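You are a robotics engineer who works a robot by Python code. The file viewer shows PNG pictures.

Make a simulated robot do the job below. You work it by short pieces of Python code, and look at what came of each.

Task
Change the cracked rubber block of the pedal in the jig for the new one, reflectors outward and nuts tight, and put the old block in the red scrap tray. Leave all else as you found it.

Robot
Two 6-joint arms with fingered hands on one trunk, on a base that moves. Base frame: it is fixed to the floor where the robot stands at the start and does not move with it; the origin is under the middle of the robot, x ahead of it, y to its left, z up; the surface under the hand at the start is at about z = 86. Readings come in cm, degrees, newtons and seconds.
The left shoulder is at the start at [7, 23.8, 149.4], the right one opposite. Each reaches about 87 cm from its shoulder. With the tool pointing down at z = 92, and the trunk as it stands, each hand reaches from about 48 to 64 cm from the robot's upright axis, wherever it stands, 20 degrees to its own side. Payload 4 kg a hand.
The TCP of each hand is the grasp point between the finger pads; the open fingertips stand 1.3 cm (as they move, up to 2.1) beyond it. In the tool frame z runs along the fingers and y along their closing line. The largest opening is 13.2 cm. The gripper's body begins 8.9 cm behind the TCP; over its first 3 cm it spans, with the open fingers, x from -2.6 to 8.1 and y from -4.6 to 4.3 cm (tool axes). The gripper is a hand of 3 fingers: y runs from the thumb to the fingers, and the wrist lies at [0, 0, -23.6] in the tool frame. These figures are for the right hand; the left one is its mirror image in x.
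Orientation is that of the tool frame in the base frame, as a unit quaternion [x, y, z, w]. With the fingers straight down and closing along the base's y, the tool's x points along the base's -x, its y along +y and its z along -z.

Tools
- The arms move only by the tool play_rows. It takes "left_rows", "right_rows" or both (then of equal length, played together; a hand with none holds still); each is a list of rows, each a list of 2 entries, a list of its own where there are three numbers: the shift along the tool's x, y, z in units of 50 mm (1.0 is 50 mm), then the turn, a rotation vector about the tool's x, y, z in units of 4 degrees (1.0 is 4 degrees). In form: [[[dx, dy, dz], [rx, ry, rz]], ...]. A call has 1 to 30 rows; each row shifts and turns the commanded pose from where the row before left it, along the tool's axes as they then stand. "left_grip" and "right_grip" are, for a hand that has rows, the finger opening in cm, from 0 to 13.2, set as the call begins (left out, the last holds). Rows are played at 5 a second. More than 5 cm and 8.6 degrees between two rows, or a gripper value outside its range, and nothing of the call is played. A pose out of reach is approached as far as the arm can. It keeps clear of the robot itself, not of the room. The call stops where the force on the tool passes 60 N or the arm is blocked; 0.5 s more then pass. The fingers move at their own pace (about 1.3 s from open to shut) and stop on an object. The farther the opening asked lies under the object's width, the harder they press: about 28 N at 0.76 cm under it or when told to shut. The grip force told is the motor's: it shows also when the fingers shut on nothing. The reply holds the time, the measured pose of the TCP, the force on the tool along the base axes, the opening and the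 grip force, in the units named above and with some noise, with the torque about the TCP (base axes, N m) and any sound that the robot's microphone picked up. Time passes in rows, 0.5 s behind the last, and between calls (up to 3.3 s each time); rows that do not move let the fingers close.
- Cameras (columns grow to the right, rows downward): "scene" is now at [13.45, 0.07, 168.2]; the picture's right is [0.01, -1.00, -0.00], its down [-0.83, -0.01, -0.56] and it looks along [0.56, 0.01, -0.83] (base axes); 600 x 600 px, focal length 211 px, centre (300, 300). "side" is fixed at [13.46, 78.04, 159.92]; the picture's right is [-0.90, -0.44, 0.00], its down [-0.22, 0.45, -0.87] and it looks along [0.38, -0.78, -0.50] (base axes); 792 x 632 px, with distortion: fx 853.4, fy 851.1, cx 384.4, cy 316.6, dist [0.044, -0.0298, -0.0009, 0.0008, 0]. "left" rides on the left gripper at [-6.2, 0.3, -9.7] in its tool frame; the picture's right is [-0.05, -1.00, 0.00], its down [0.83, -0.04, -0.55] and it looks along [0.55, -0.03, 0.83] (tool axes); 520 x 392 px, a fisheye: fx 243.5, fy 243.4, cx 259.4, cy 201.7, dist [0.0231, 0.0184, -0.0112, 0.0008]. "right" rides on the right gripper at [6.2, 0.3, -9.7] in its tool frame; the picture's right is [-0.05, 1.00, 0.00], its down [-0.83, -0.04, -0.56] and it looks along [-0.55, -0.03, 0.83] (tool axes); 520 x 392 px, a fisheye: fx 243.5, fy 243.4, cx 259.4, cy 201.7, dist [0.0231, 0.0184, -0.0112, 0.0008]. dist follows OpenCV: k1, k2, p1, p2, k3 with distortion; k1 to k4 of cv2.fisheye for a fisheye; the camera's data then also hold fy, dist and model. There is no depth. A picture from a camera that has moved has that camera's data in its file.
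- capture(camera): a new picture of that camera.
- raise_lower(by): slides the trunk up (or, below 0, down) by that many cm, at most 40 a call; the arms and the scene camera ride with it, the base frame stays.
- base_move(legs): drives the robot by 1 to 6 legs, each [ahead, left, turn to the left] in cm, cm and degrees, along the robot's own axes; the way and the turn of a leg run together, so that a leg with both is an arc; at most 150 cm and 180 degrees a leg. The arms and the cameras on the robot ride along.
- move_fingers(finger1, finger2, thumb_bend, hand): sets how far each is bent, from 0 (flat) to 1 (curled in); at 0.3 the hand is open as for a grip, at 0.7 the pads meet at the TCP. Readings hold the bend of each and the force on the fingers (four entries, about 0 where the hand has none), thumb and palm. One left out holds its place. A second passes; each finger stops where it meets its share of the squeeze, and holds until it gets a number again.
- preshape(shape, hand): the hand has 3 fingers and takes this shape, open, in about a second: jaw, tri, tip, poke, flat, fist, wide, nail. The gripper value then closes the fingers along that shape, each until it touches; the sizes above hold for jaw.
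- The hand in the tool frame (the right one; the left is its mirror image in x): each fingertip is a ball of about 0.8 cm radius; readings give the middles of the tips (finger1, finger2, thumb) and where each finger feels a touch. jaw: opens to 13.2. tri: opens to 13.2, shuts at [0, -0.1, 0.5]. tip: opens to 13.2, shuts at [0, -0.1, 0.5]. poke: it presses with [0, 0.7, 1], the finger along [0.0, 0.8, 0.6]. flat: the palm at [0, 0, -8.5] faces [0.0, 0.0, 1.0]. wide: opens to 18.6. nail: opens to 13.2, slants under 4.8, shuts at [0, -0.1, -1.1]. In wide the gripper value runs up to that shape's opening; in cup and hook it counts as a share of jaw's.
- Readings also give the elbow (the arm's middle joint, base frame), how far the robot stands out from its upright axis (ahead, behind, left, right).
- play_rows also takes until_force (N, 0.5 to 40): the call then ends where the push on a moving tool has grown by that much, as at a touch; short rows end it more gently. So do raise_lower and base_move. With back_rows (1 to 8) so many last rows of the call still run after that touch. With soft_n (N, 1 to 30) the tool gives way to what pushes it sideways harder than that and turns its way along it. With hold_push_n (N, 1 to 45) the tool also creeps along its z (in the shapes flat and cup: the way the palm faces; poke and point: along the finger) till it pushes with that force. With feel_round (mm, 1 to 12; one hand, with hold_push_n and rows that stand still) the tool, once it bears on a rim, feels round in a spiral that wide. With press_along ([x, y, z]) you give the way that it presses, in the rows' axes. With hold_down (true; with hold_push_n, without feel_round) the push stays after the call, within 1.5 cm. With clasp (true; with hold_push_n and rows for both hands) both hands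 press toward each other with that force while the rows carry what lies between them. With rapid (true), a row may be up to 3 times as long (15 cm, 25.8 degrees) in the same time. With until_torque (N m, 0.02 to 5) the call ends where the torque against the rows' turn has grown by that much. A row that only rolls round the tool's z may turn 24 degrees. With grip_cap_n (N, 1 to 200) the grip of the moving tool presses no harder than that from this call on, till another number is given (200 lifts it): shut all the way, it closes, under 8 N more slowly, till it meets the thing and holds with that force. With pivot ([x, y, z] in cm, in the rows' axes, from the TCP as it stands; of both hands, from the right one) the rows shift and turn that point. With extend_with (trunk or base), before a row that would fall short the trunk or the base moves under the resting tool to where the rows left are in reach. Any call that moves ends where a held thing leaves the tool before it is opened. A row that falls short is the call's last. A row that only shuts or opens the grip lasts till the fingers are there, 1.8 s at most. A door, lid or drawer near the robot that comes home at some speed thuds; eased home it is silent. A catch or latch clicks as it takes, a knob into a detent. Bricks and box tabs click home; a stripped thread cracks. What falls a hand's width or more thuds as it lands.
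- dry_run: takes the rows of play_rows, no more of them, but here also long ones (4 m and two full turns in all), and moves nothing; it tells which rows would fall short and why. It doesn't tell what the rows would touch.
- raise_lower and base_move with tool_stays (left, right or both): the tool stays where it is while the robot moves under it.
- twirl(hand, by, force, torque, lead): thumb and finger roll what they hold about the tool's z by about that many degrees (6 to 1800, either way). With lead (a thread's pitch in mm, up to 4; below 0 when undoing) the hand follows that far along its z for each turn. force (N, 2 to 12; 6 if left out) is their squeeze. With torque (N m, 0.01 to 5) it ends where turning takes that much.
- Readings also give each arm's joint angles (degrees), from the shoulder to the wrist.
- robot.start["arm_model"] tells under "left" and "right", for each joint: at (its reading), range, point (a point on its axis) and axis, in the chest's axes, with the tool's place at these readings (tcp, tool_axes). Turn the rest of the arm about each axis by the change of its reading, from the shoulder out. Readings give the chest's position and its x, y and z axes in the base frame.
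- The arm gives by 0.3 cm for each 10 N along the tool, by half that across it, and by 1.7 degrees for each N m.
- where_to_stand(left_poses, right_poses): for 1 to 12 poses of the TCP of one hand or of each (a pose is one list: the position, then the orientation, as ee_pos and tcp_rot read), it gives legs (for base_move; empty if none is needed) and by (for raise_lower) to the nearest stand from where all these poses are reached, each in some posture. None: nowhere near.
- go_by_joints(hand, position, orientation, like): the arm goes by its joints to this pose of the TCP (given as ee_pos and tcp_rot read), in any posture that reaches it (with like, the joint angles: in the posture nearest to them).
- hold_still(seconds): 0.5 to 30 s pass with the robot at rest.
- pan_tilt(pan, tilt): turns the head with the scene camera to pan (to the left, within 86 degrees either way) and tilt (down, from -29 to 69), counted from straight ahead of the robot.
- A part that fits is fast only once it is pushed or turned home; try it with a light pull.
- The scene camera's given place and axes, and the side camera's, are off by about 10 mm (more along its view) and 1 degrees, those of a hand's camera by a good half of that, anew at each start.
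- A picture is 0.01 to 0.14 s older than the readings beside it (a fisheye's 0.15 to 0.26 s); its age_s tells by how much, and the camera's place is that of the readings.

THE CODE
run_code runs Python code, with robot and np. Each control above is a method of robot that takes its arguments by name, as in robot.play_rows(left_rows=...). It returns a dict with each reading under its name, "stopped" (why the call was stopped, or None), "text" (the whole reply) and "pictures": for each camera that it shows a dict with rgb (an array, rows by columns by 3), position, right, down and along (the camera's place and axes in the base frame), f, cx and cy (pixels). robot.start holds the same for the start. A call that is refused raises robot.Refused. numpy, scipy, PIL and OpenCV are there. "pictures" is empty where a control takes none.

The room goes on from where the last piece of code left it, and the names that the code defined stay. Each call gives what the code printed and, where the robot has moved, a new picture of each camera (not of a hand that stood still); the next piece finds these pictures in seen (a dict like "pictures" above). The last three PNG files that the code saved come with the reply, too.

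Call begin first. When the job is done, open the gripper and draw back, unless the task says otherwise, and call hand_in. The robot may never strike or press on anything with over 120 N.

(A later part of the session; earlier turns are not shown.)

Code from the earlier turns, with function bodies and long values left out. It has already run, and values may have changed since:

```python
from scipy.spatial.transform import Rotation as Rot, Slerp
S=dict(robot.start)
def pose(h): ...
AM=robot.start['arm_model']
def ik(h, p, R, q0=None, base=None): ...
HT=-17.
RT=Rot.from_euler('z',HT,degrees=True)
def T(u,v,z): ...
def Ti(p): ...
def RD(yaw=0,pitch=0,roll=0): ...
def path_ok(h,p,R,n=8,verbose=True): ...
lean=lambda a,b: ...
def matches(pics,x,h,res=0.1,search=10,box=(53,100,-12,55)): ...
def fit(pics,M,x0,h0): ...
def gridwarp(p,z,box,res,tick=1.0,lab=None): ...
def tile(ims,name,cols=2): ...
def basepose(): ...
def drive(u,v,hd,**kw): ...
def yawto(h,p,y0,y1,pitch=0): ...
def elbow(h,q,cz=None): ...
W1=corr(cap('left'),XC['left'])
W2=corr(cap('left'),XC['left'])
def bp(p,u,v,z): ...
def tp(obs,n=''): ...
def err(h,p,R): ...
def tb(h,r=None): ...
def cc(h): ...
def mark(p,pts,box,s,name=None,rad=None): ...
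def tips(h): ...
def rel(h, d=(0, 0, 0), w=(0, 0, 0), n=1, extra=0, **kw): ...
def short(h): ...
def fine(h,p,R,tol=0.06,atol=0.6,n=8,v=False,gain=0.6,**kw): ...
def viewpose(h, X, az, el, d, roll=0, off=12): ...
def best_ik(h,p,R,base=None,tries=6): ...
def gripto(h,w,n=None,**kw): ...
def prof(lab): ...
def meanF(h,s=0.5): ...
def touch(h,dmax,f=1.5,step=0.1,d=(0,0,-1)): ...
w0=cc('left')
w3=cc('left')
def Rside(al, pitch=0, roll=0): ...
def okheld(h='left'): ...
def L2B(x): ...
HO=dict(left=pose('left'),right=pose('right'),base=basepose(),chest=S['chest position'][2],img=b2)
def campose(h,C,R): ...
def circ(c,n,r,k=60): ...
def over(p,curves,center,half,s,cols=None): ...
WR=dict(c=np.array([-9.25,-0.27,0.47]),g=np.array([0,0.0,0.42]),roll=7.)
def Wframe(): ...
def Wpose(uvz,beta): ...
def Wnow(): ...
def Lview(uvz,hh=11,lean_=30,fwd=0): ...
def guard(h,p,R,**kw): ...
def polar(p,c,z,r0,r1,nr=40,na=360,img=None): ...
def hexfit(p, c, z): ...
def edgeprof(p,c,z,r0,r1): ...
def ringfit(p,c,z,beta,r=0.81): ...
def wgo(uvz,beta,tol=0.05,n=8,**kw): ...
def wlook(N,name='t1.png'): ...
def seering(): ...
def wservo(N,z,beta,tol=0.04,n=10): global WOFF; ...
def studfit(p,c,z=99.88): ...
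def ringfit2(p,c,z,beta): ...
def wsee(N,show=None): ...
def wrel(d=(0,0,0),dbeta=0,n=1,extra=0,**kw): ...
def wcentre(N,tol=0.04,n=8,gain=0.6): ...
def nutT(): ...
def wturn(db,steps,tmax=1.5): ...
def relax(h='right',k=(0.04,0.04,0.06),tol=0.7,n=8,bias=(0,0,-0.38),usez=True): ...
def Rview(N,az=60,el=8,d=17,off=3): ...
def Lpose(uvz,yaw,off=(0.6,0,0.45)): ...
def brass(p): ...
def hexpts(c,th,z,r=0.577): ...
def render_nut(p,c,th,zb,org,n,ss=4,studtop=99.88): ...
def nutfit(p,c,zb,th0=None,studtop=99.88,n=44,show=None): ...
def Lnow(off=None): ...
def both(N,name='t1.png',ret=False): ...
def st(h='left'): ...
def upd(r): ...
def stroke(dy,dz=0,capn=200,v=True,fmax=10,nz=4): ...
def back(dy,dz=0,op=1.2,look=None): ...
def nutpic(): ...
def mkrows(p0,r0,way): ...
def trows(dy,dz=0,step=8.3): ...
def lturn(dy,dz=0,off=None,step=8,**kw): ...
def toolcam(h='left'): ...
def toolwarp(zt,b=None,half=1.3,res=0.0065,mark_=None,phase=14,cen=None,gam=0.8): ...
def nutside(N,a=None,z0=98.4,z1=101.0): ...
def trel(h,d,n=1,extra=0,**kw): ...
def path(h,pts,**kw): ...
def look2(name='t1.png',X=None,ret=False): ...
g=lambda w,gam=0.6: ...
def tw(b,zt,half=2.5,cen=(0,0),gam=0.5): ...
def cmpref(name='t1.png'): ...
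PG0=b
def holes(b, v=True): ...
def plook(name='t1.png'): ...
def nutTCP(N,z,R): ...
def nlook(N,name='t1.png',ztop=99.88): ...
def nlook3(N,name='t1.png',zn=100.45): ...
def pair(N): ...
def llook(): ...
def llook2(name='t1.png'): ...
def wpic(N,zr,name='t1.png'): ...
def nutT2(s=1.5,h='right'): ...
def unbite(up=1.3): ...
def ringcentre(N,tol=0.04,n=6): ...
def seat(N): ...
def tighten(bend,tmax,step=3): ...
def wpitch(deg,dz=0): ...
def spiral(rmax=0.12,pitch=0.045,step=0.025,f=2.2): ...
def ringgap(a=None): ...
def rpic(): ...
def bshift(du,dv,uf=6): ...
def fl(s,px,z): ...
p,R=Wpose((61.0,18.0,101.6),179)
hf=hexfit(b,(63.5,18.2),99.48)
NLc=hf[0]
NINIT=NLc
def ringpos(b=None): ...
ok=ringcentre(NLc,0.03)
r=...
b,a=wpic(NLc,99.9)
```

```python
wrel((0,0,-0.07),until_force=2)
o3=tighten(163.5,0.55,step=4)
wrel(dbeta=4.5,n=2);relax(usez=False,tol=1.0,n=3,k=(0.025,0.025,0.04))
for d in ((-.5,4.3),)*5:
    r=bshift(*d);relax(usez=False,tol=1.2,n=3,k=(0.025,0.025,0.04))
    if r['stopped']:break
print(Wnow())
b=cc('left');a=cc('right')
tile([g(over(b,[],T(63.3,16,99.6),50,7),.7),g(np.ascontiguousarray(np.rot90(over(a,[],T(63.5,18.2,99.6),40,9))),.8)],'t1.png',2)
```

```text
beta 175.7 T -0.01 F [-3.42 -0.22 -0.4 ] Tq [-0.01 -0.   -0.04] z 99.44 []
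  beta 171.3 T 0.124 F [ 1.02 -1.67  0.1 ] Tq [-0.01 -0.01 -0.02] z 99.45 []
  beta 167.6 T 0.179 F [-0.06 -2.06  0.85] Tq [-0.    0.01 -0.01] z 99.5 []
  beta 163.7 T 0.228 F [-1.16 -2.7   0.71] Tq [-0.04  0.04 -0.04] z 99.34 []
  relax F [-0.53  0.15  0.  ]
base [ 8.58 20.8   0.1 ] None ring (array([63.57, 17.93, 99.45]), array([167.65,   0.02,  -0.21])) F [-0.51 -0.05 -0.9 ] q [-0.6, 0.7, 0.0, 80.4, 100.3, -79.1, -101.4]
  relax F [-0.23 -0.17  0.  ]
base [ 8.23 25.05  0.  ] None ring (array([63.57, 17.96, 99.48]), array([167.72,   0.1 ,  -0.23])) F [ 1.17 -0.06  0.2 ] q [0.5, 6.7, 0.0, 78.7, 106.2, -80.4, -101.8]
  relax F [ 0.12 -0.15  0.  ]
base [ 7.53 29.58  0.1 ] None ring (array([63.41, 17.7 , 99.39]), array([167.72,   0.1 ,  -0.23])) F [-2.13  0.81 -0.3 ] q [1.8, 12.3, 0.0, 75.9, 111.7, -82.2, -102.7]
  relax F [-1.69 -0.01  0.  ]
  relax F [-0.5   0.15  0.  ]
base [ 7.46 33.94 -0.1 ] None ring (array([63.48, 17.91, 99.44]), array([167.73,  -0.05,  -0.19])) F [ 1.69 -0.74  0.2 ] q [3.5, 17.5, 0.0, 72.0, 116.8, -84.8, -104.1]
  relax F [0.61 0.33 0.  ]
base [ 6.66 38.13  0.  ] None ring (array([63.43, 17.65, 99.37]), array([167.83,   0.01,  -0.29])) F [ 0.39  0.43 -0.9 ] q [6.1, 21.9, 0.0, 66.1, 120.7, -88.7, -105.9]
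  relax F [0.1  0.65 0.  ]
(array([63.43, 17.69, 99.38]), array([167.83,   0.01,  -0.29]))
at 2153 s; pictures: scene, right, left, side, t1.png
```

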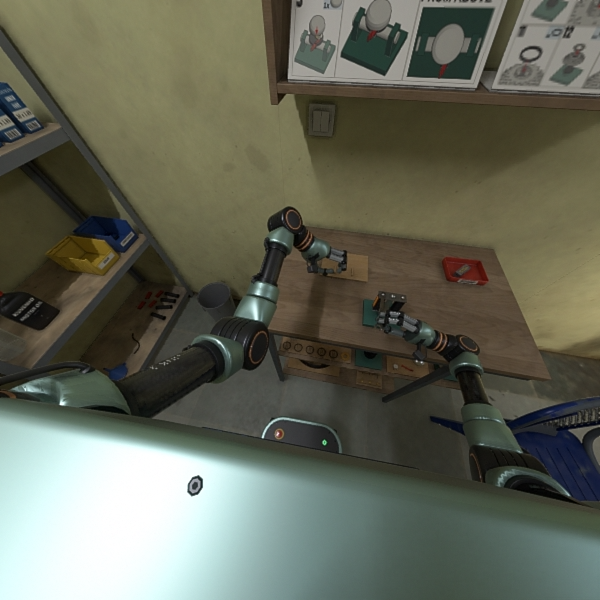

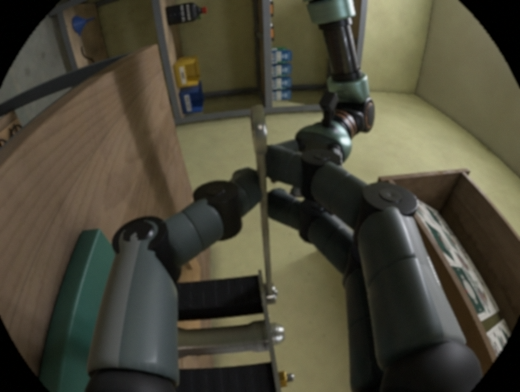

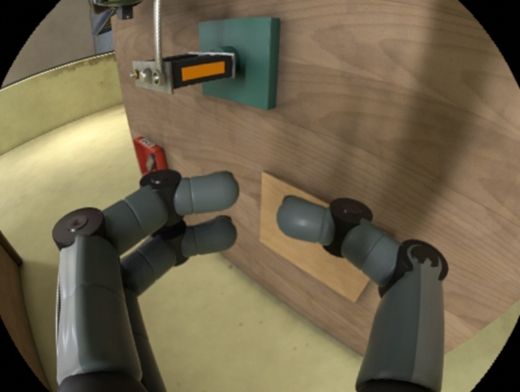

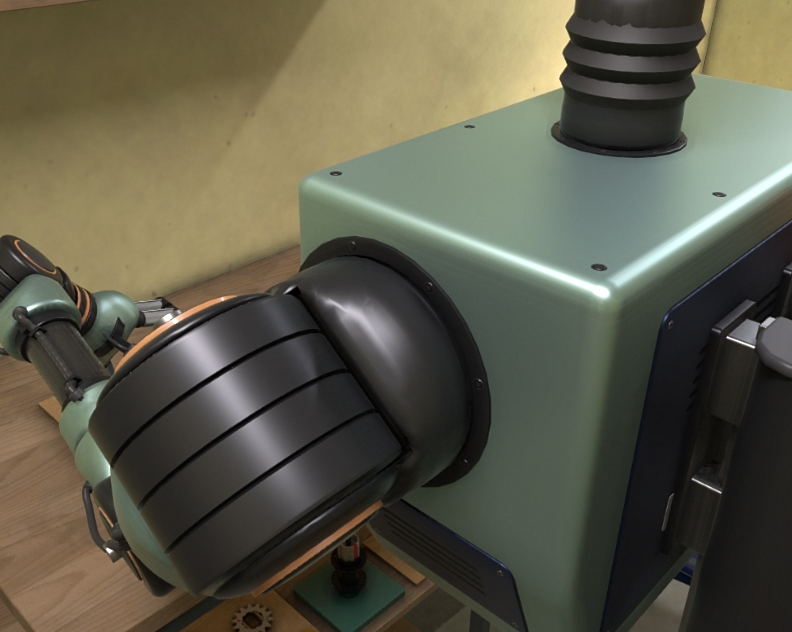

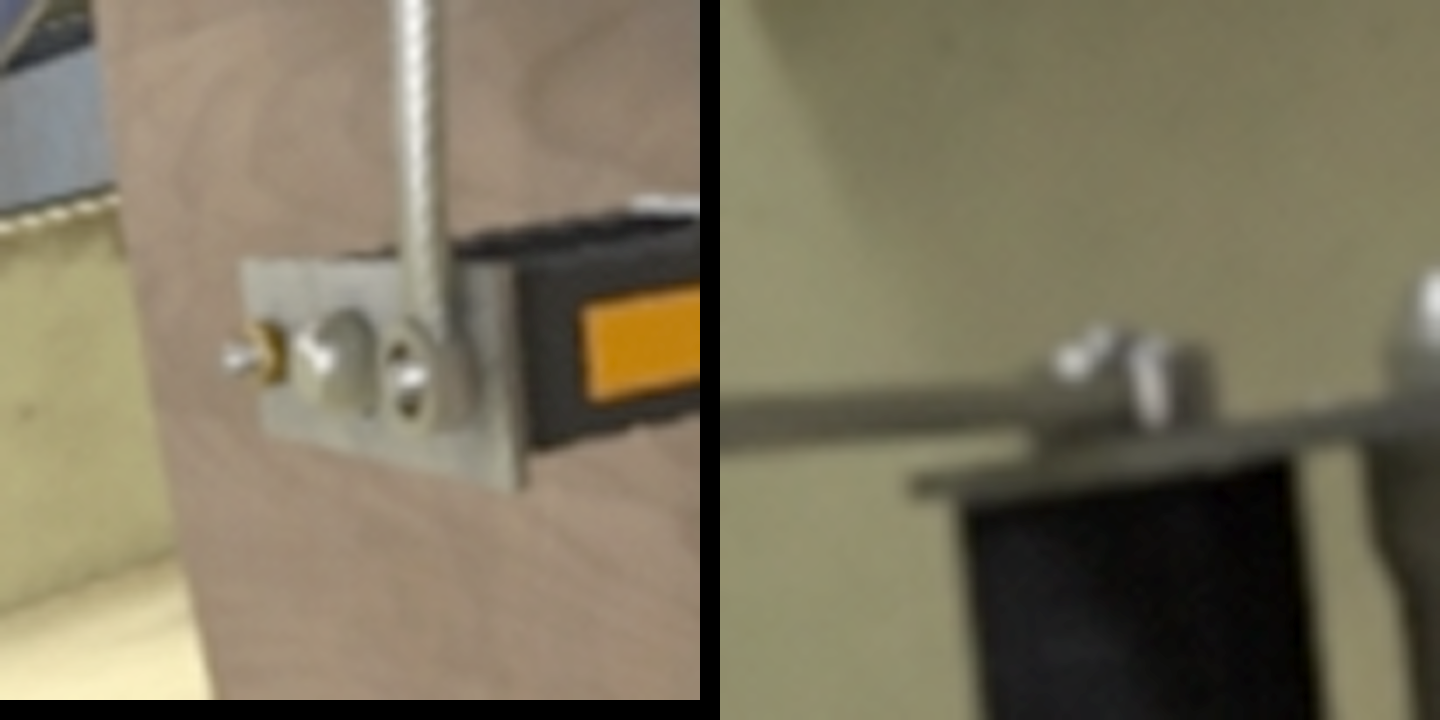

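```python
def tighten2(bend,tmax,step=5):
    out=[]
    while Wnow()[1][0]>bend+0.7:
        db=-min(step,Wnow()[1][0]-bend)
        r=wrel(dbeta=db,n=3);txt=r['text']
        t,F=nutT2(1.0);c,e=Wnow();out.append((round(e[0],1),t))
        snd=[l for l in txt.split('\n')+S['text'].split('\n') if any(k in l for k in('sound','hear','crack','click'))]
        print('  beta',e[0].round(1),'T',t,'F',F,'z',c[2].round(2),snd)
        if r['stopped'] or 'out of reach' in txt or t>tmax or snd:break
        rad=np.array([np.cos(np.radians(e[0])),np.sin(np.radians(e[0]))]);fr=F[:2]@rad
        if abs(fr)>1.5:wrel((*(rad*np.clip(fr*0.03,-.1,.1)),0))
    return out
o4=tighten2(111,0.42)
b=cc('left');a=cc('right')
tile([g(over(b,[],T(63.3,16,99.6),50,7),.7),g(np.ascontiguousarray(np.rot90(over(a,[],T(63.5,18.2,99.6),40,9))),.8)],'t1.png',2)
```

```text
beta 163.2 T 0.127 F [-1.69 -0.51  0.23] z 99.47 []
  beta 158.1 T 0.272 F [-1.91 -1.67  0.14] z 99.41 []
  beta 153.0 T 0.262 F [-2.64 -1.19  0.31] z 99.39 []
  beta 147.7 T 0.273 F [-4.25 -0.26 -0.12] z 99.46 []
  beta 142.8 T 0.261 F [-0.78 -2.4   0.57] z 99.37 []
  beta 137.8 T 0.291 F [-1.98 -1.5   0.51] z 99.42 []
  beta 132.6 T 0.324 F [-3.16 -0.62  0.14] z 99.48 []
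  beta 127.6 T 0.28 F [-2.86 -0.07  0.06] z 99.45 []
  beta 122.7 T 0.278 F [-2.68 -0.72  0.83] z 99.36 []
  beta 117.7 T 0.328 F [-4.04  1.4   0.92] z 99.39 []
  beta 112.6 T 0.323 F [-3.4   0.55  0.6 ] z 99.33 []
  beta 110.9 T 0.294 F [-2.15 -1.03  0.73] z 99.36 []
at 2190 s; pictures: scene, right, side, t1.png
```

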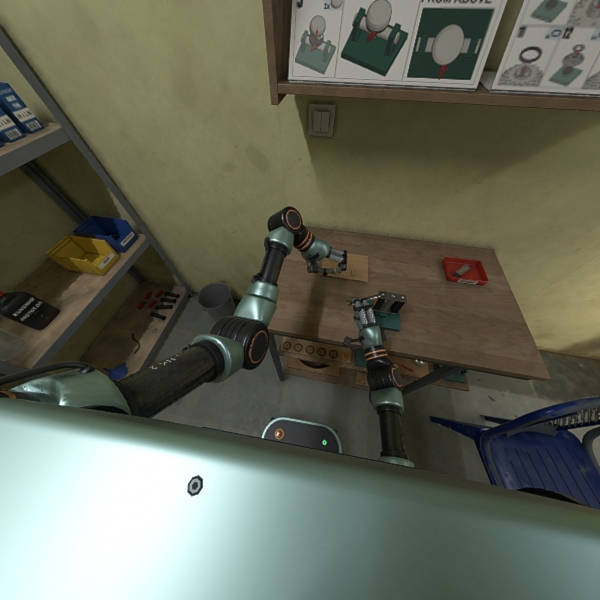

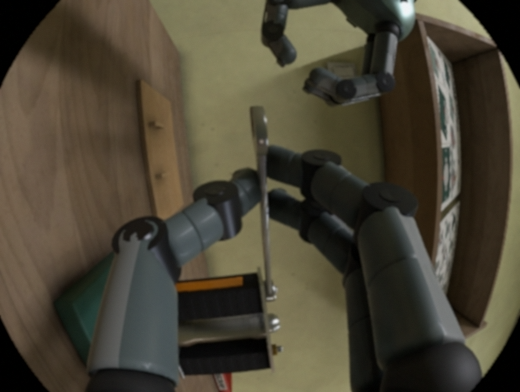

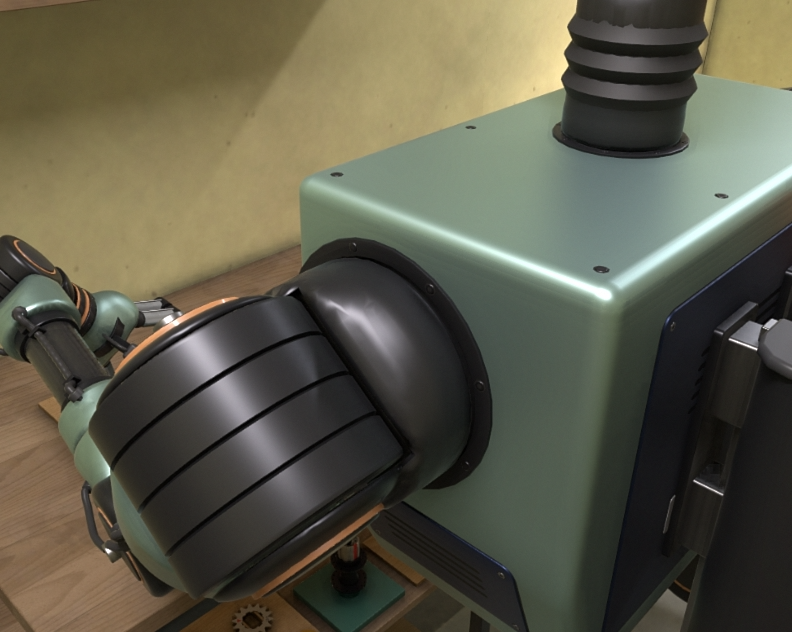

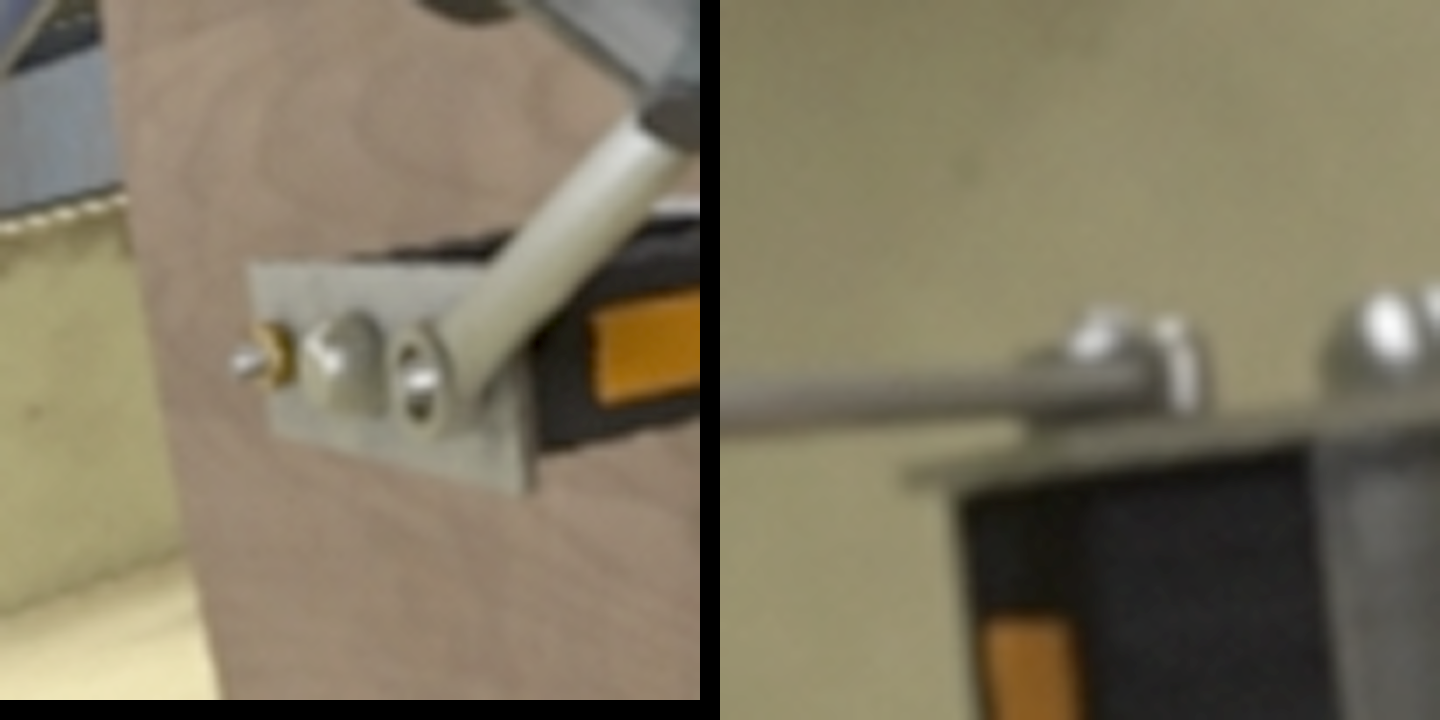

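```python
wrel(dbeta=4.5,n=2);relax(usez=False,tol=0.7,n=4,k=(0.025,0.025,0.04));print(Wnow(),nutT2())
print(HO)
tile([g(gridwarp(W1,88.1,(79,87,20,39),0.02,1),.8),g(gridwarp(W2,88.1,(79,87,20,39),0.02,1),.8)],'t1.png',1)
tile([np.asarray(w0['rgb']),np.asarray(w3['rgb']),np.asarray(W2['rgb']),np.asarray(PG0['rgb'])],'t2.png',2)
```

```text
relax F [-0.22  0.78  0.  ]
  relax F [-0.35  1.24  0.  ]
  relax F [ 0.31 -0.62  0.  ]
(array([63.05, 17.96, 99.48]), array([114.89,  -0.28,  -0.37])) (0.007, array([ 0.64, -0.91,  0.14]))
{'left': (array([ 72.34, -23.01,  99.95]), Rotation.from_matrix(array([[-0.85,  0.45, -0.27],
                            [ 0.53,  0.74, -0.42],
                            [ 0.  , -0.5 , -0.87]]))), 'right': (array([ 68.41, -21.04, 100.41]), Rotation.from_matrix(array([[-0.84, -0.03,  0.53],
                            [ 0.53,  0.01,  0.85],
                            [-0.03,  1.  ,  0.  ]]))), 'base': (np.float64(20.67376637649626), np.float64(-5.610738258915019), 0.1999999999999993), 'chest': 143.38, 'img': {'position': array([ 80.18, -21.88, 107.72]), 'right': array([-0.4 , -0.76,  0.52]), 'down': array([-0.58,  0.64,  0.5 ]), 'along': array([-0.71, -0.1 , -0.69]), 'f': 243.5, 'cx': 259.4, 'cy': 201.7, 'fy': 243.4, 'dist': array([ 0.02,  0.02, -0.01,  0.  ]), 'model': 'fisheye', 'age_s': 0.204, 'rgb': array([[[1, 0, 1],
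        [0, 0, 0],
        [1, 0, 0],
        ...,
        [0, 1, 0],
        [0, 0, 0],
        [0, 0, 1]],

       [[0, 0, 0],
        [0, 0, 0],
        [0, 0, 0],
        ...,
        [0, 1, 0],
        [0, 0, 0],
        [0, 0, 0]],

       [[1, 1, 0],
        [0, 0, 0],
        [0, 0, 0],
        ...,
        [1, 1, 0],
        [0, 0, 0],
        [0, 1, 0]],

       ...,

       [[1, 0, 0],
        [1, 1, 0],
        [0, 0, 0],
        ...,
        [0, 0, 0],
        [1, 0, 1],
        [0, 0, 0]],

       [[1, 1, 1],
        [0, 1, 1],
        [0, 0, 0],
        ...,
        [1, 1, 1],
        [0, 0, 0],
        [1, 0, 0]],

       [[0, 0, 1],
        [0, 0, 0],
        [0, 0, 0],
        ...,
        [0, 0, 0],
        [0, 0, 0],
        [0, 0, 0]]], shape=(392, 520, 3), dtype=uint8)}}
at 2196 s; pictures: scene, right, side, t1.png, t2.png
```

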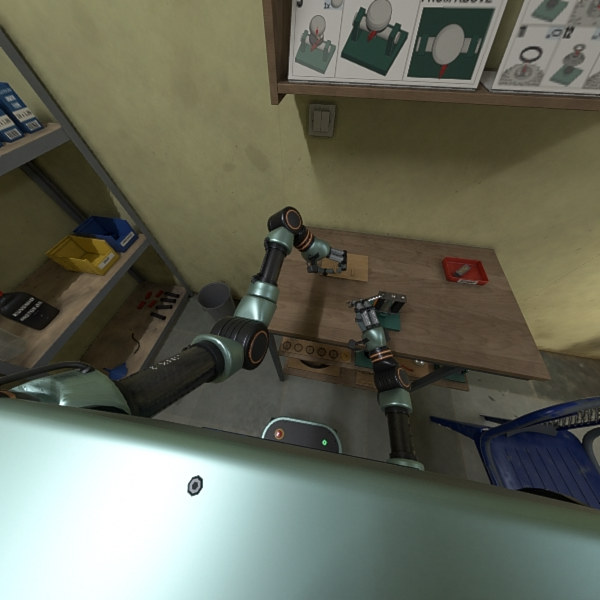

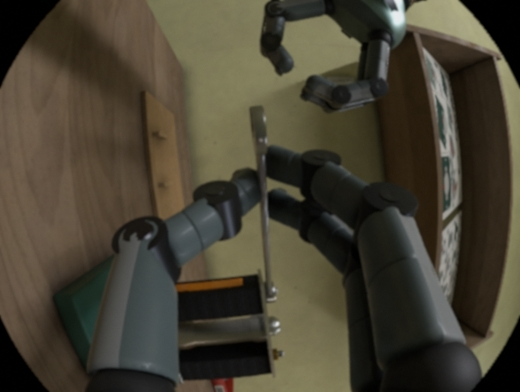

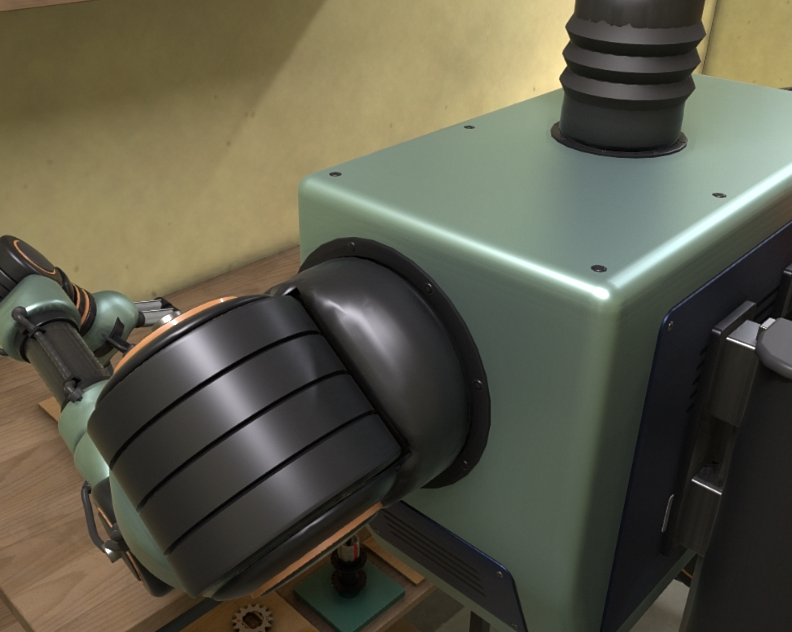

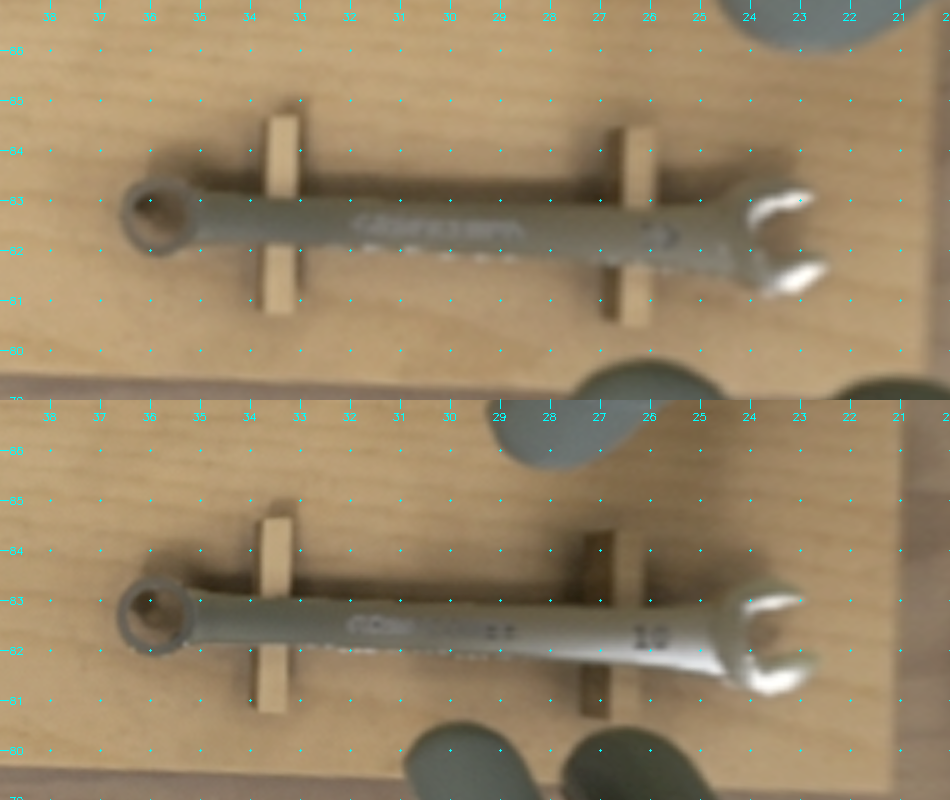

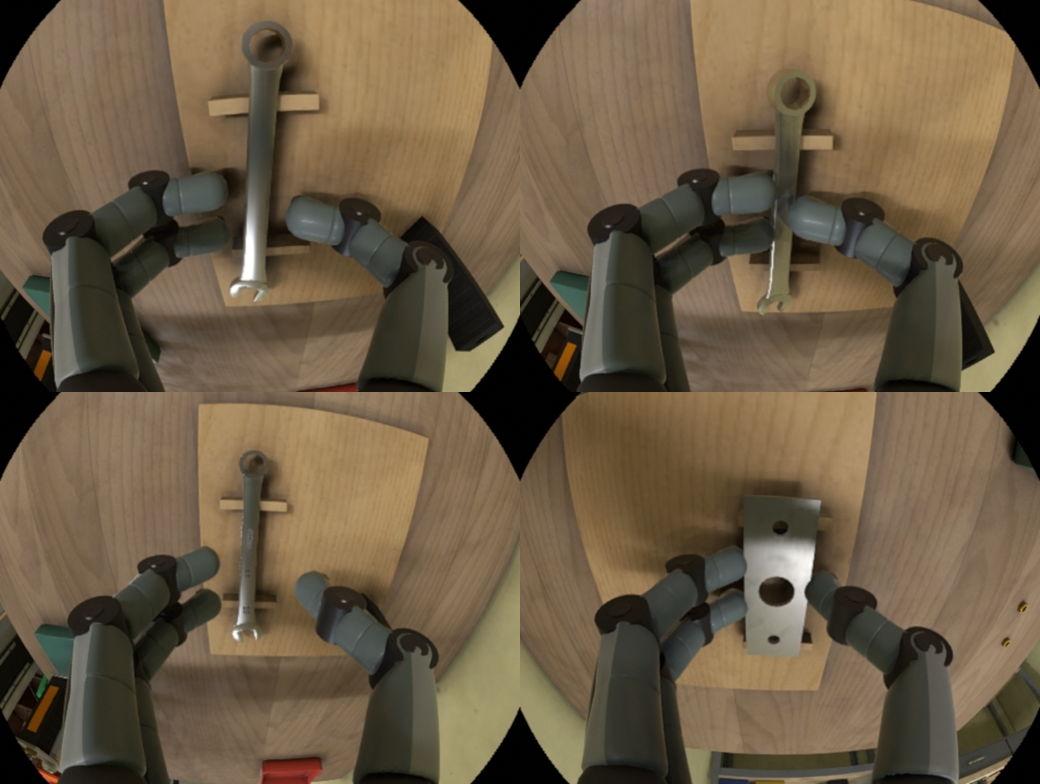

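```python
a_before=cc('right');st('right')
r=gripto('right',0.0,n=6,grip_cap_n=2.5);st('right');print(r['stopped'])
upd(robot.hold_still(seconds=1.0));st('right')
p00=pose('right')[0]
for i in range(2):
    r=trel('right',[-0.4,0,0],n=2,until_force=7);print(r['stopped'],meanF('right',.6),np.round(pose('right')[1].inv().apply(pose('right')[0]-p00),2));st('right')
    if r['stopped']:break
a=cc('right');b=cc('left')
tile([g(np.asarray(a_before['rgb'])[80:340,180:340].repeat(3,0).repeat(3,1),.8),g(np.asarray(a['rgb'])[80:340,180:340].repeat(3,0).repeat(3,1),.8),g(over(b,[],T(62,21,99.6),60,6),.7)],'t1.png',3)
```

```text
yaw -65.5 z 99.47 w 0.07 g 28.2 ff [12.2 13.5 25.8] F [ 0.28 -1.27  1.2 ] Tz 0.04 touch [[1.04, 0.08, 0.45], [-1.21, 0.11, 0.38], [-0.04, -0.33, 0.41]]
   yaw -65.0 z 99.46 w 0.1 g 3.2 ff [0.6 1.7 2.4] F [ 0.92 -1.29 -0.1 ] Tz 0.01 touch [[1.12, 0.18, 0.39], [-1.22, 0.17, 0.45], [-0.1, -0.32, 0.39]]
None
   yaw -64.9 z 99.46 w 0.1 g 2.4 ff [0.7 1.5 2.3] F [ 2.02 -0.11  1.6 ] Tz 0.03 touch [[1.07, 0.12, 0.36], [-1.16, 0.12, 0.36], [0.0, -0.29, 0.43]]
None [-0.91  1.91  0.47] [-0.18 -0.1   0.01]
   yaw -64.9 z 99.36 w 0.1 g 2.4 ff [0.7 1.6 2.4] F [-1.    1.89  0.  ] Tz 0.0 touch [[1.14, 0.07, 0.36], [-1.2, 0.12, 0.43], [0.03, -0.27, 0.38]]
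None [-1.15  1.69 -0.2 ] [-0.64 -0.07  0.09]
   yaw -64.9 z 99.39 w 0.1 g 2.7 ff [0.7 1.6 2.4] F [-1.41  1.87  0.1 ] Tz 0.01 touch [[1.13, 0.14, 0.4], [-1.21, 0.08, 0.44], [-0.02, -0.31, 0.54]]
at 2202 s; pictures: scene, right, side
```

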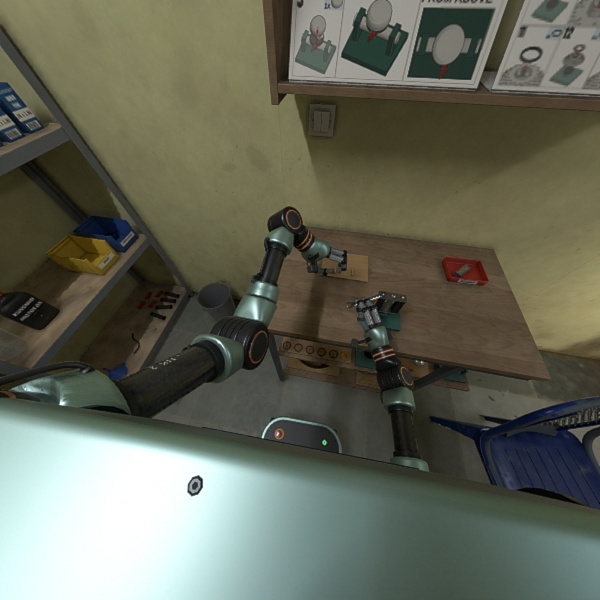

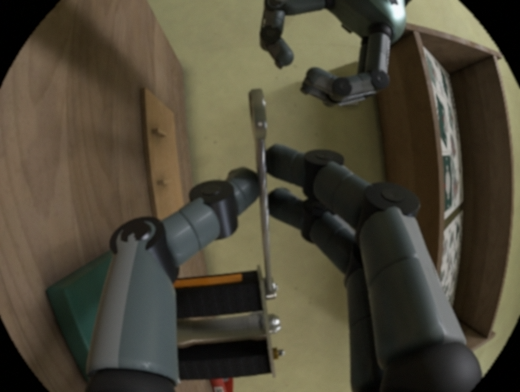

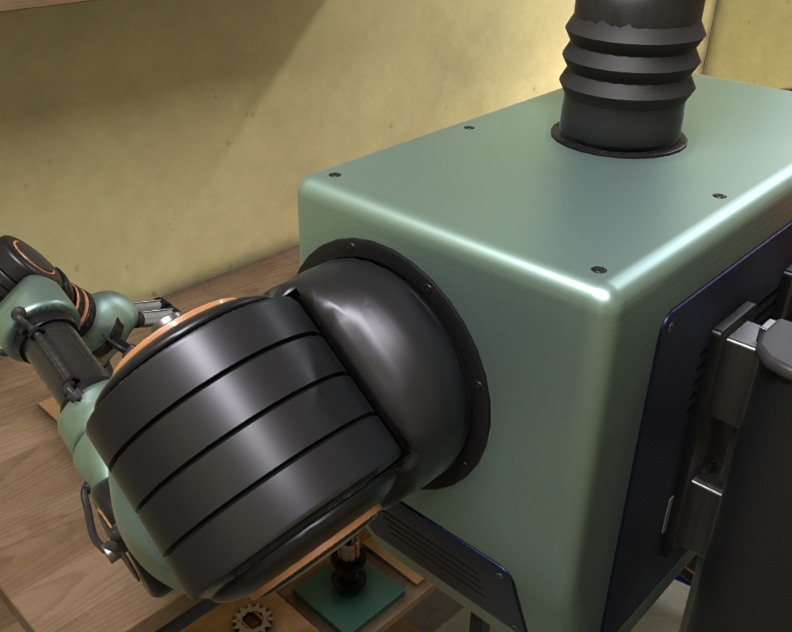

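```python
R00=pose('right')[1]
for tgt in (-1.2,-1.8,-2.4,-3.05):
    d=np.array([tgt,0,0])-R00.inv().apply(pose('right')[0]-p00);d[1:]*=0.5
    r=trel('right',d,n=3,until_force=7);print(r['stopped'],meanF('right',.6),np.round(R00.inv().apply(pose('right')[0]-p00),2));st('right')
    if r['stopped']:break
a=cc('right');b=cc('left')
tile([g(np.asarray(a_before['rgb'])[0:340,180:340].repeat(2,0).repeat(2,1),.8),g(np.asarray(a['rgb'])[0:340,180:340].repeat(2,0).repeat(2,1),.8),g(over(b,[],T(62,21,99.6),60,5),.7)],'t1.png',3)
```

```text
None [-0.81  1.56 -0.23] [-1.31  0.02 -0.06]
   yaw -64.9 z 99.45 w 0.1 g 2.6 ff [0.9 1.6 2.5] F [-0.19  2.66 -0.3 ] Tz 0.01 touch [[1.12, 0.05, 0.44], [-1.15, 0.1, 0.43], [-0.04, -0.24, 0.44]]
None [-0.76  1.67 -0.27] [-1.73 -0.03  0.05]
   yaw -64.9 z 99.41 w 0.07 g 2.6 ff [1.1 1.2 2.5] F [-0.49  0.58  0.6 ] Tz 0.04 touch [[1.09, 0.1, 0.43], [-1.19, 0.13, 0.49], [-0.05, -0.23, 0.39]]
None [-1.33  1.97 -0.24] [-2.49 -0.05 -0.07]
   yaw -64.9 z 99.36 w 0.07 g 3.0 ff [1.  1.2 2.4] F [-1.47  2.06 -0.5 ] Tz 0.01 touch [[1.04, 0.01, 0.41], [-1.23, 0.08, 0.41], [0.06, -0.17, 0.41]]
None [-1.07  2.18 -0.5 ] [-2.99  0.14 -0.03]
   yaw -64.9 z 99.55 w 0.2 g 2.1 ff [0.9 1.5 2.5] F [-1.15  2.05  0.2 ] Tz 0.01 touch [[1.1, 0.11, 0.33], [-1.29, 0.09, 0.45], [0.08, -0.24, 0.4]]
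at 2208 s; pictures: scene, right, side, t1.png
```

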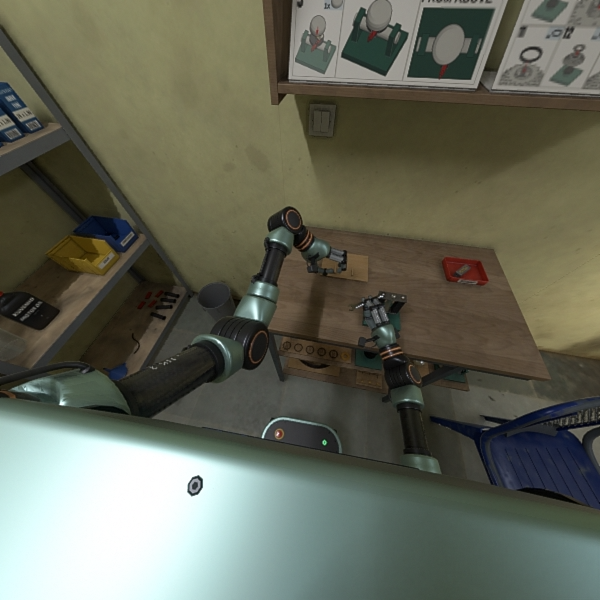

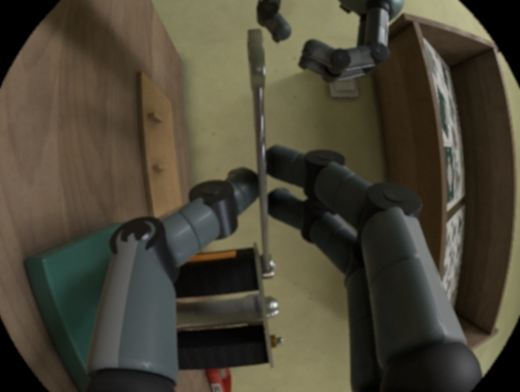

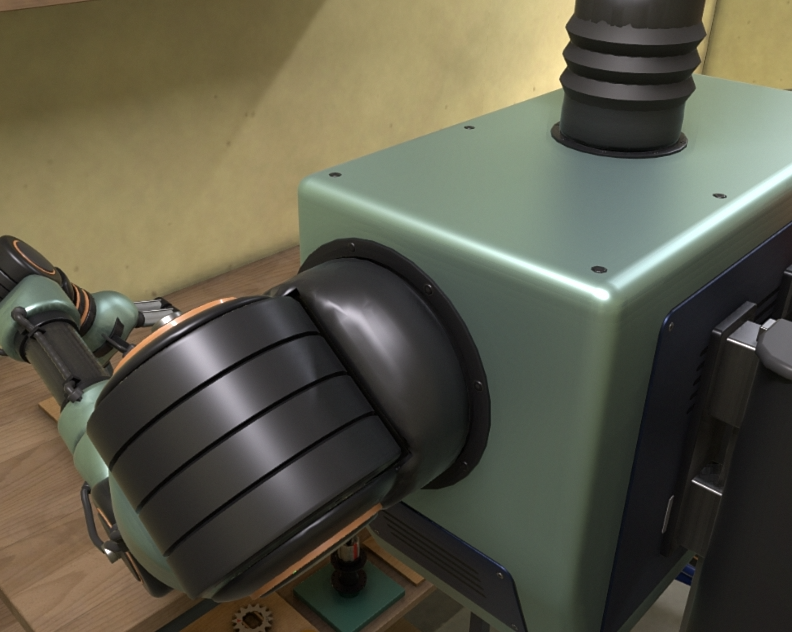

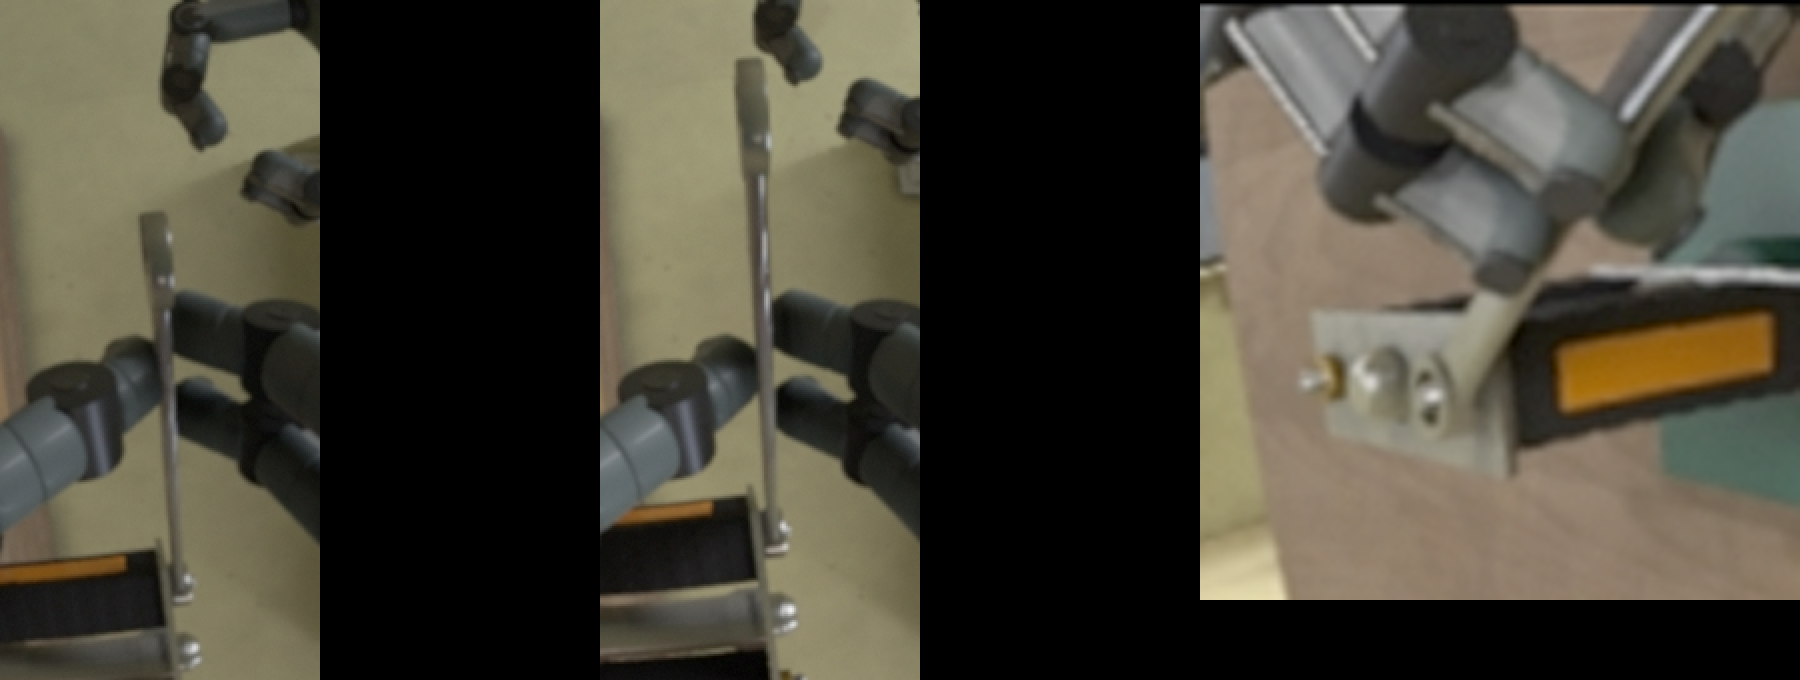

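```python
r=gripto('right',0.0,n=6,grip_cap_n=14);st('right')
WR['c']=np.array([-6.25,0.05,0.48])
relax(usez=False,tol=0.7,n=5,k=(0.025,0.025,0.04))
ok=True
for dz,db in ((0.25,0.6),(0.25,-0.6),(0.25,0)):
    r=wrel((0,0,dz),dbeta=db,n=2,until_force=3)
    if r['stopped']:ok=False;break
F=meanF('right',.8);print(F,Wnow())
if ok and F[2]>-1.2:wrel((0,0,2.5),n=4,until_force=3)
st('right');print(Wnow())
a=cc('right');b=cc('left')
tile([g(np.asarray(a['rgb'])[0:340,180:340].repeat(2,0).repeat(2,1),.8),g(over(b,[],T(62,19,100.6),60,5),.7)],'t1.png',2)
```

```text
yaw -64.9 z 99.55 w 0.06 g 14.0 ff [ 5.1  6.6 12.2] F [-0.89  2.24 -0.8 ] Tz -0.02 touch [[1.08, 0.15, 0.2], [-1.23, 0.07, 0.41], [0.05, -0.19, 0.39]]
  relax F [-0.73  1.42  0.  ]
  relax F [-1.16  2.24  0.  ]
  relax F [-0.49 -0.08  0.  ]
[-0.45  0.02 -0.59] (array([ 63.12,  17.94, 100.29]), array([115.7 ,  -0.2 ,  -0.53]))
   yaw -64.8 z 102.72 w 0.0 g 13.7 ff [ 4.9  6.  11.9] F [ 0.76 -0.08 -0.5 ] Tz 0.01 touch [[1.1, 0.2, 0.28], [-1.11, 0.13, 0.46], [0.03, -0.19, 0.29]]
(array([ 63.15,  18.08, 102.75]), array([115.7 ,  -0.2 ,  -0.53]))
at 2217 s; pictures: scene, right, side, t1.png
```

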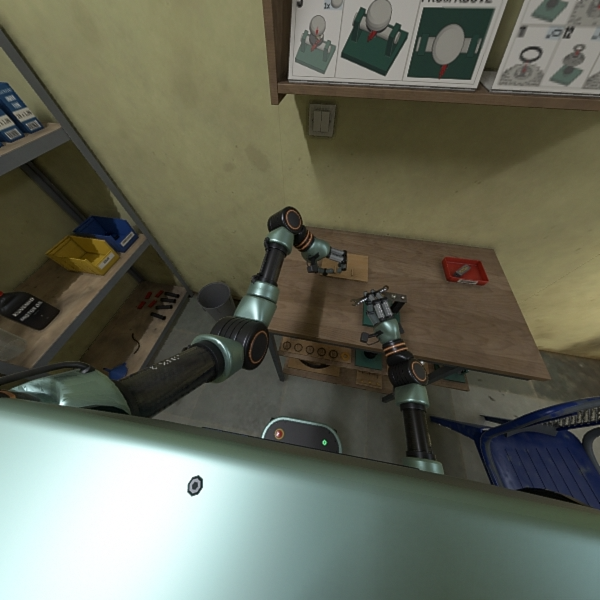

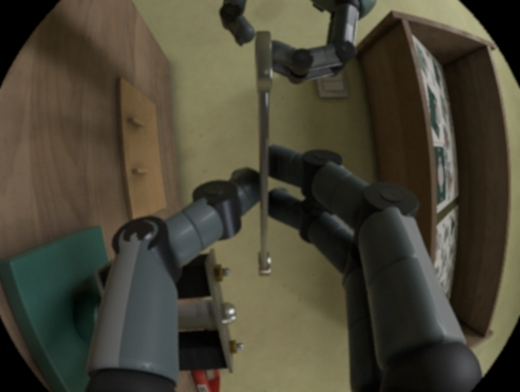

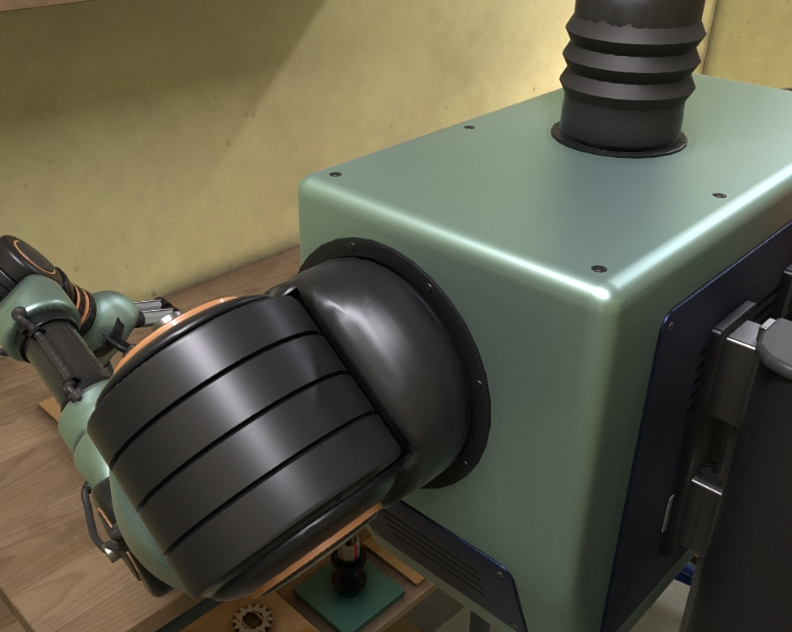

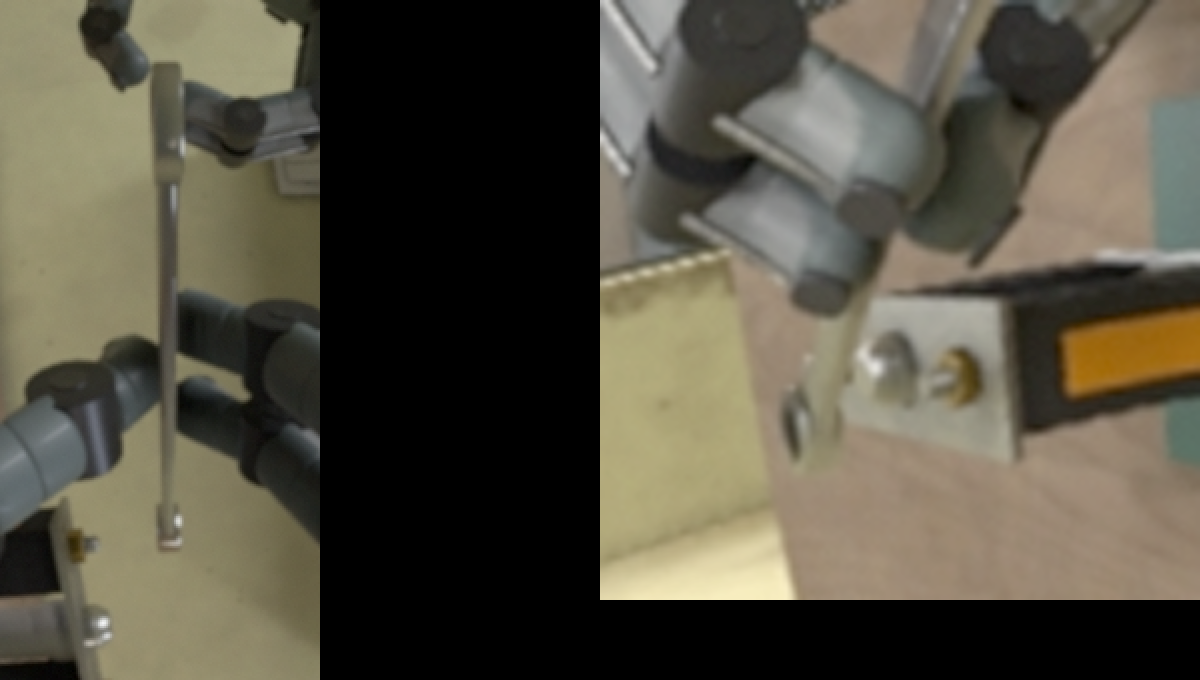

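```python
def Rput(th,az=-2.0):
    t=np.radians(th);x=np.array([0,-1.,0]);z=np.array([np.cos(t),0,-np.sin(t)]);y=np.cross(z,x)
    return RT*Rot.from_euler('z',az,degrees=True)*Rot.from_matrix(np.stack([x,y,z],1))
print(AM['right']['range']);print(S['right_joint angles'],S['left_joint angles'],short('left'),short('right'))
for bu,bv,cz in [(20,38,137),(20,45,137),(20,52,137),(15,45,137),(20,45,142),(15,45,132),(12,45,137),(20,45,132)]:
    x,y,_=T(bu,bv,0);print(bu,bv,cz)
    for z in (88.6,100):
        best=None
        for j5 in (0,90,-90,170):
          for j7 in (-100,0,80):
            r=ik('right',T(82.3,29.65,z),Rput(58),[20,0,0,70,j5,-50,j7],base=(x,y,HT,cz))
            if r[1]<0.1:
                k=tuple(np.round(r[0]).astype(int))
                best=(best or set())|{k}
        print('    ',z,[list(map(int,k)) for k in best] if best else None)
```

```text
[[-66.0, 170.0], [-23.0, 147.0], [0.0, 0.0], [2.0, 144.0], [-164.0, 164.0], [-115.0, 115.0], [-172.0, 172.0]]
[-16.9, 1.0, 0.0, 101.7, 118.3, -27.9, -116.0] [37.5, -14.9, 0.0, 69.0, 29.9, -95.0, -77.9] [ 67.62  33.73 103.35 179.94  -5.12  42.86] [ 60.06  23.54 102.72 -64.79  -0.73  97.53]
20 38 137
     88.6 [[17, -22, 0, 75, -25, -62, -172], [17, -22, 0, 75, 155, 62, 8]]
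     100 None
20 45 137
     88.6 None
     100 [[20, -16, 0, 95, 163, 83, 0]]
20 52 137
     88.6 None
     100 None
15 45 137
     88.6 None
     100 None
20 45 142
     88.6 None
     100 [[17, -15, 0, 90, 164, 75, 2]]
15 45 132
     88.6 None
     100 None
12 45 137
     88.6 [[33, -10, 0, 55, -13, -57, -171]]
     100 None
20 45 132
     88.6 None
     100 [[24, -17, 0, 99, 162, 91, -1]]
at 2217 s; pictures: none, as the robot has not moved
```

```python
rg=np.array(AM['right']['range'],float)
def margin(q):
    m=np.minimum(q-rg[:,0],rg[:,1]-q);m[2]=99;m[1]=min(m[1],q[1]+12)*2;m[3]=min(m[3],q[3]-20);return m.min()
res=[]
for bu in (12,20):
  for bv in (15,25,35,45,55,65):
    for hd in (-30,-15,0,15,30):
      x,y,_=T(bu,bv,0)
      for q0 in ([20,0,0,70,150,60,10],[20,0,0,70,-150,60,-10]):
        qs=[ik('right',T(82.3,29.65,z),Rput(58),q0,base=(x,y,HT+hd,138)) for z in (88.6,97)]
        if max(r[1] for r in qs)<0.1:res.append((min(margin(r[0]) for r in qs),bu,bv,hd,np.round(qs[0][0]),np.round(qs[1][0])))
res.sort(key=lambda r:-r[0])
for r in res[:16]:print(round(r[0]),*r[1:])
```

```text
14 20 65 15 [  -4.   40.    0.   89. -150.   55.   20.] [  -6.   53.    0.  101. -143.   62.   30.]
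12 12 65 15 [  14.   33.    0.   69. -152.   55.    7.] [  14.   40.    0.   82. -148.   67.   13.]
12 12 55 30 [  -7.   46.    0.   86. -152.   54.   37.] [ -12.   62.    0.   99. -143.   59.   48.]
7 20 25 30 [  8.  -5.   0.  90. 157.  71.  34.] [ 11.  -7.   0. 102. 157.  85.  28.]
4 12 15 30 [ 33.  -9.   0.  54. 152.  62.  43.] [ 33. -10.   0.  69. 153.  76.  36.]
1 20 35 15 [ 10. -10.   0.  87. 161.  67.  19.] [ 13. -12.   0.  99. 160.  81.  14.]
0 20 65 0 [  16.   16.    0.   77. -164.   62.   -2.] [  18.   18.    0.   90. -163.   76.    2.]
-10 12 25 15 [ 34. -15.   0.  50. 152.  57.  32.] [ 33. -17.   0.  67. 153.  71.  25.]
-14 20 15 30 [ 18. -16.   0.  74. 145.  68.  40.] [ 20. -19.   0.  87. 144.  80.  32.]
-19 12 35 0 [ 40. -19.   0.  39. 154.  50.  22.] [ 37. -22.   0.  58. 155.  66.  14.]
at 2217 s; pictures: none, as the robot has not moved
```

```python
p,R=pose('left');p1=p+RT.apply([-8,20,3]);R1=lean(0,-20)*RD(-180)
print(ik('left',p1,R1),path_ok('left',p1,R1,verbose=False))
r=guard('left',p1,R1,step=2.5,astep=5,until_force=6)
r=rel('right',[0,0,7],n=5,until_force=5);st('right');print(S['right_joint angles'],S['left_joint angles'])
```

```text
(array([  25.95,    5.43,    0.  ,  100.04,   34.6 , -115.  ,  -72.82]), np.float64(3.5608288021380656)) 3.560828802492689
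not reachable
   yaw -64.8 z 109.55 w 0.0 g 14.0 ff [ 4.9  6.  12. ] F [-0.44  0.07 -0.5 ] Tz 0.0 touch [[1.12, 0.22, 0.25], [-1.16, 0.08, 0.48], [0.02, -0.25, 0.27]]
[-17.6, 1.8, 0.0, 114.8, 94.5, -24.0, -88.8] [37.5, -14.9, 0.0, 69.0, 29.9, -95.0, -77.9]
at 2220 s; pictures: scene, right, side
```

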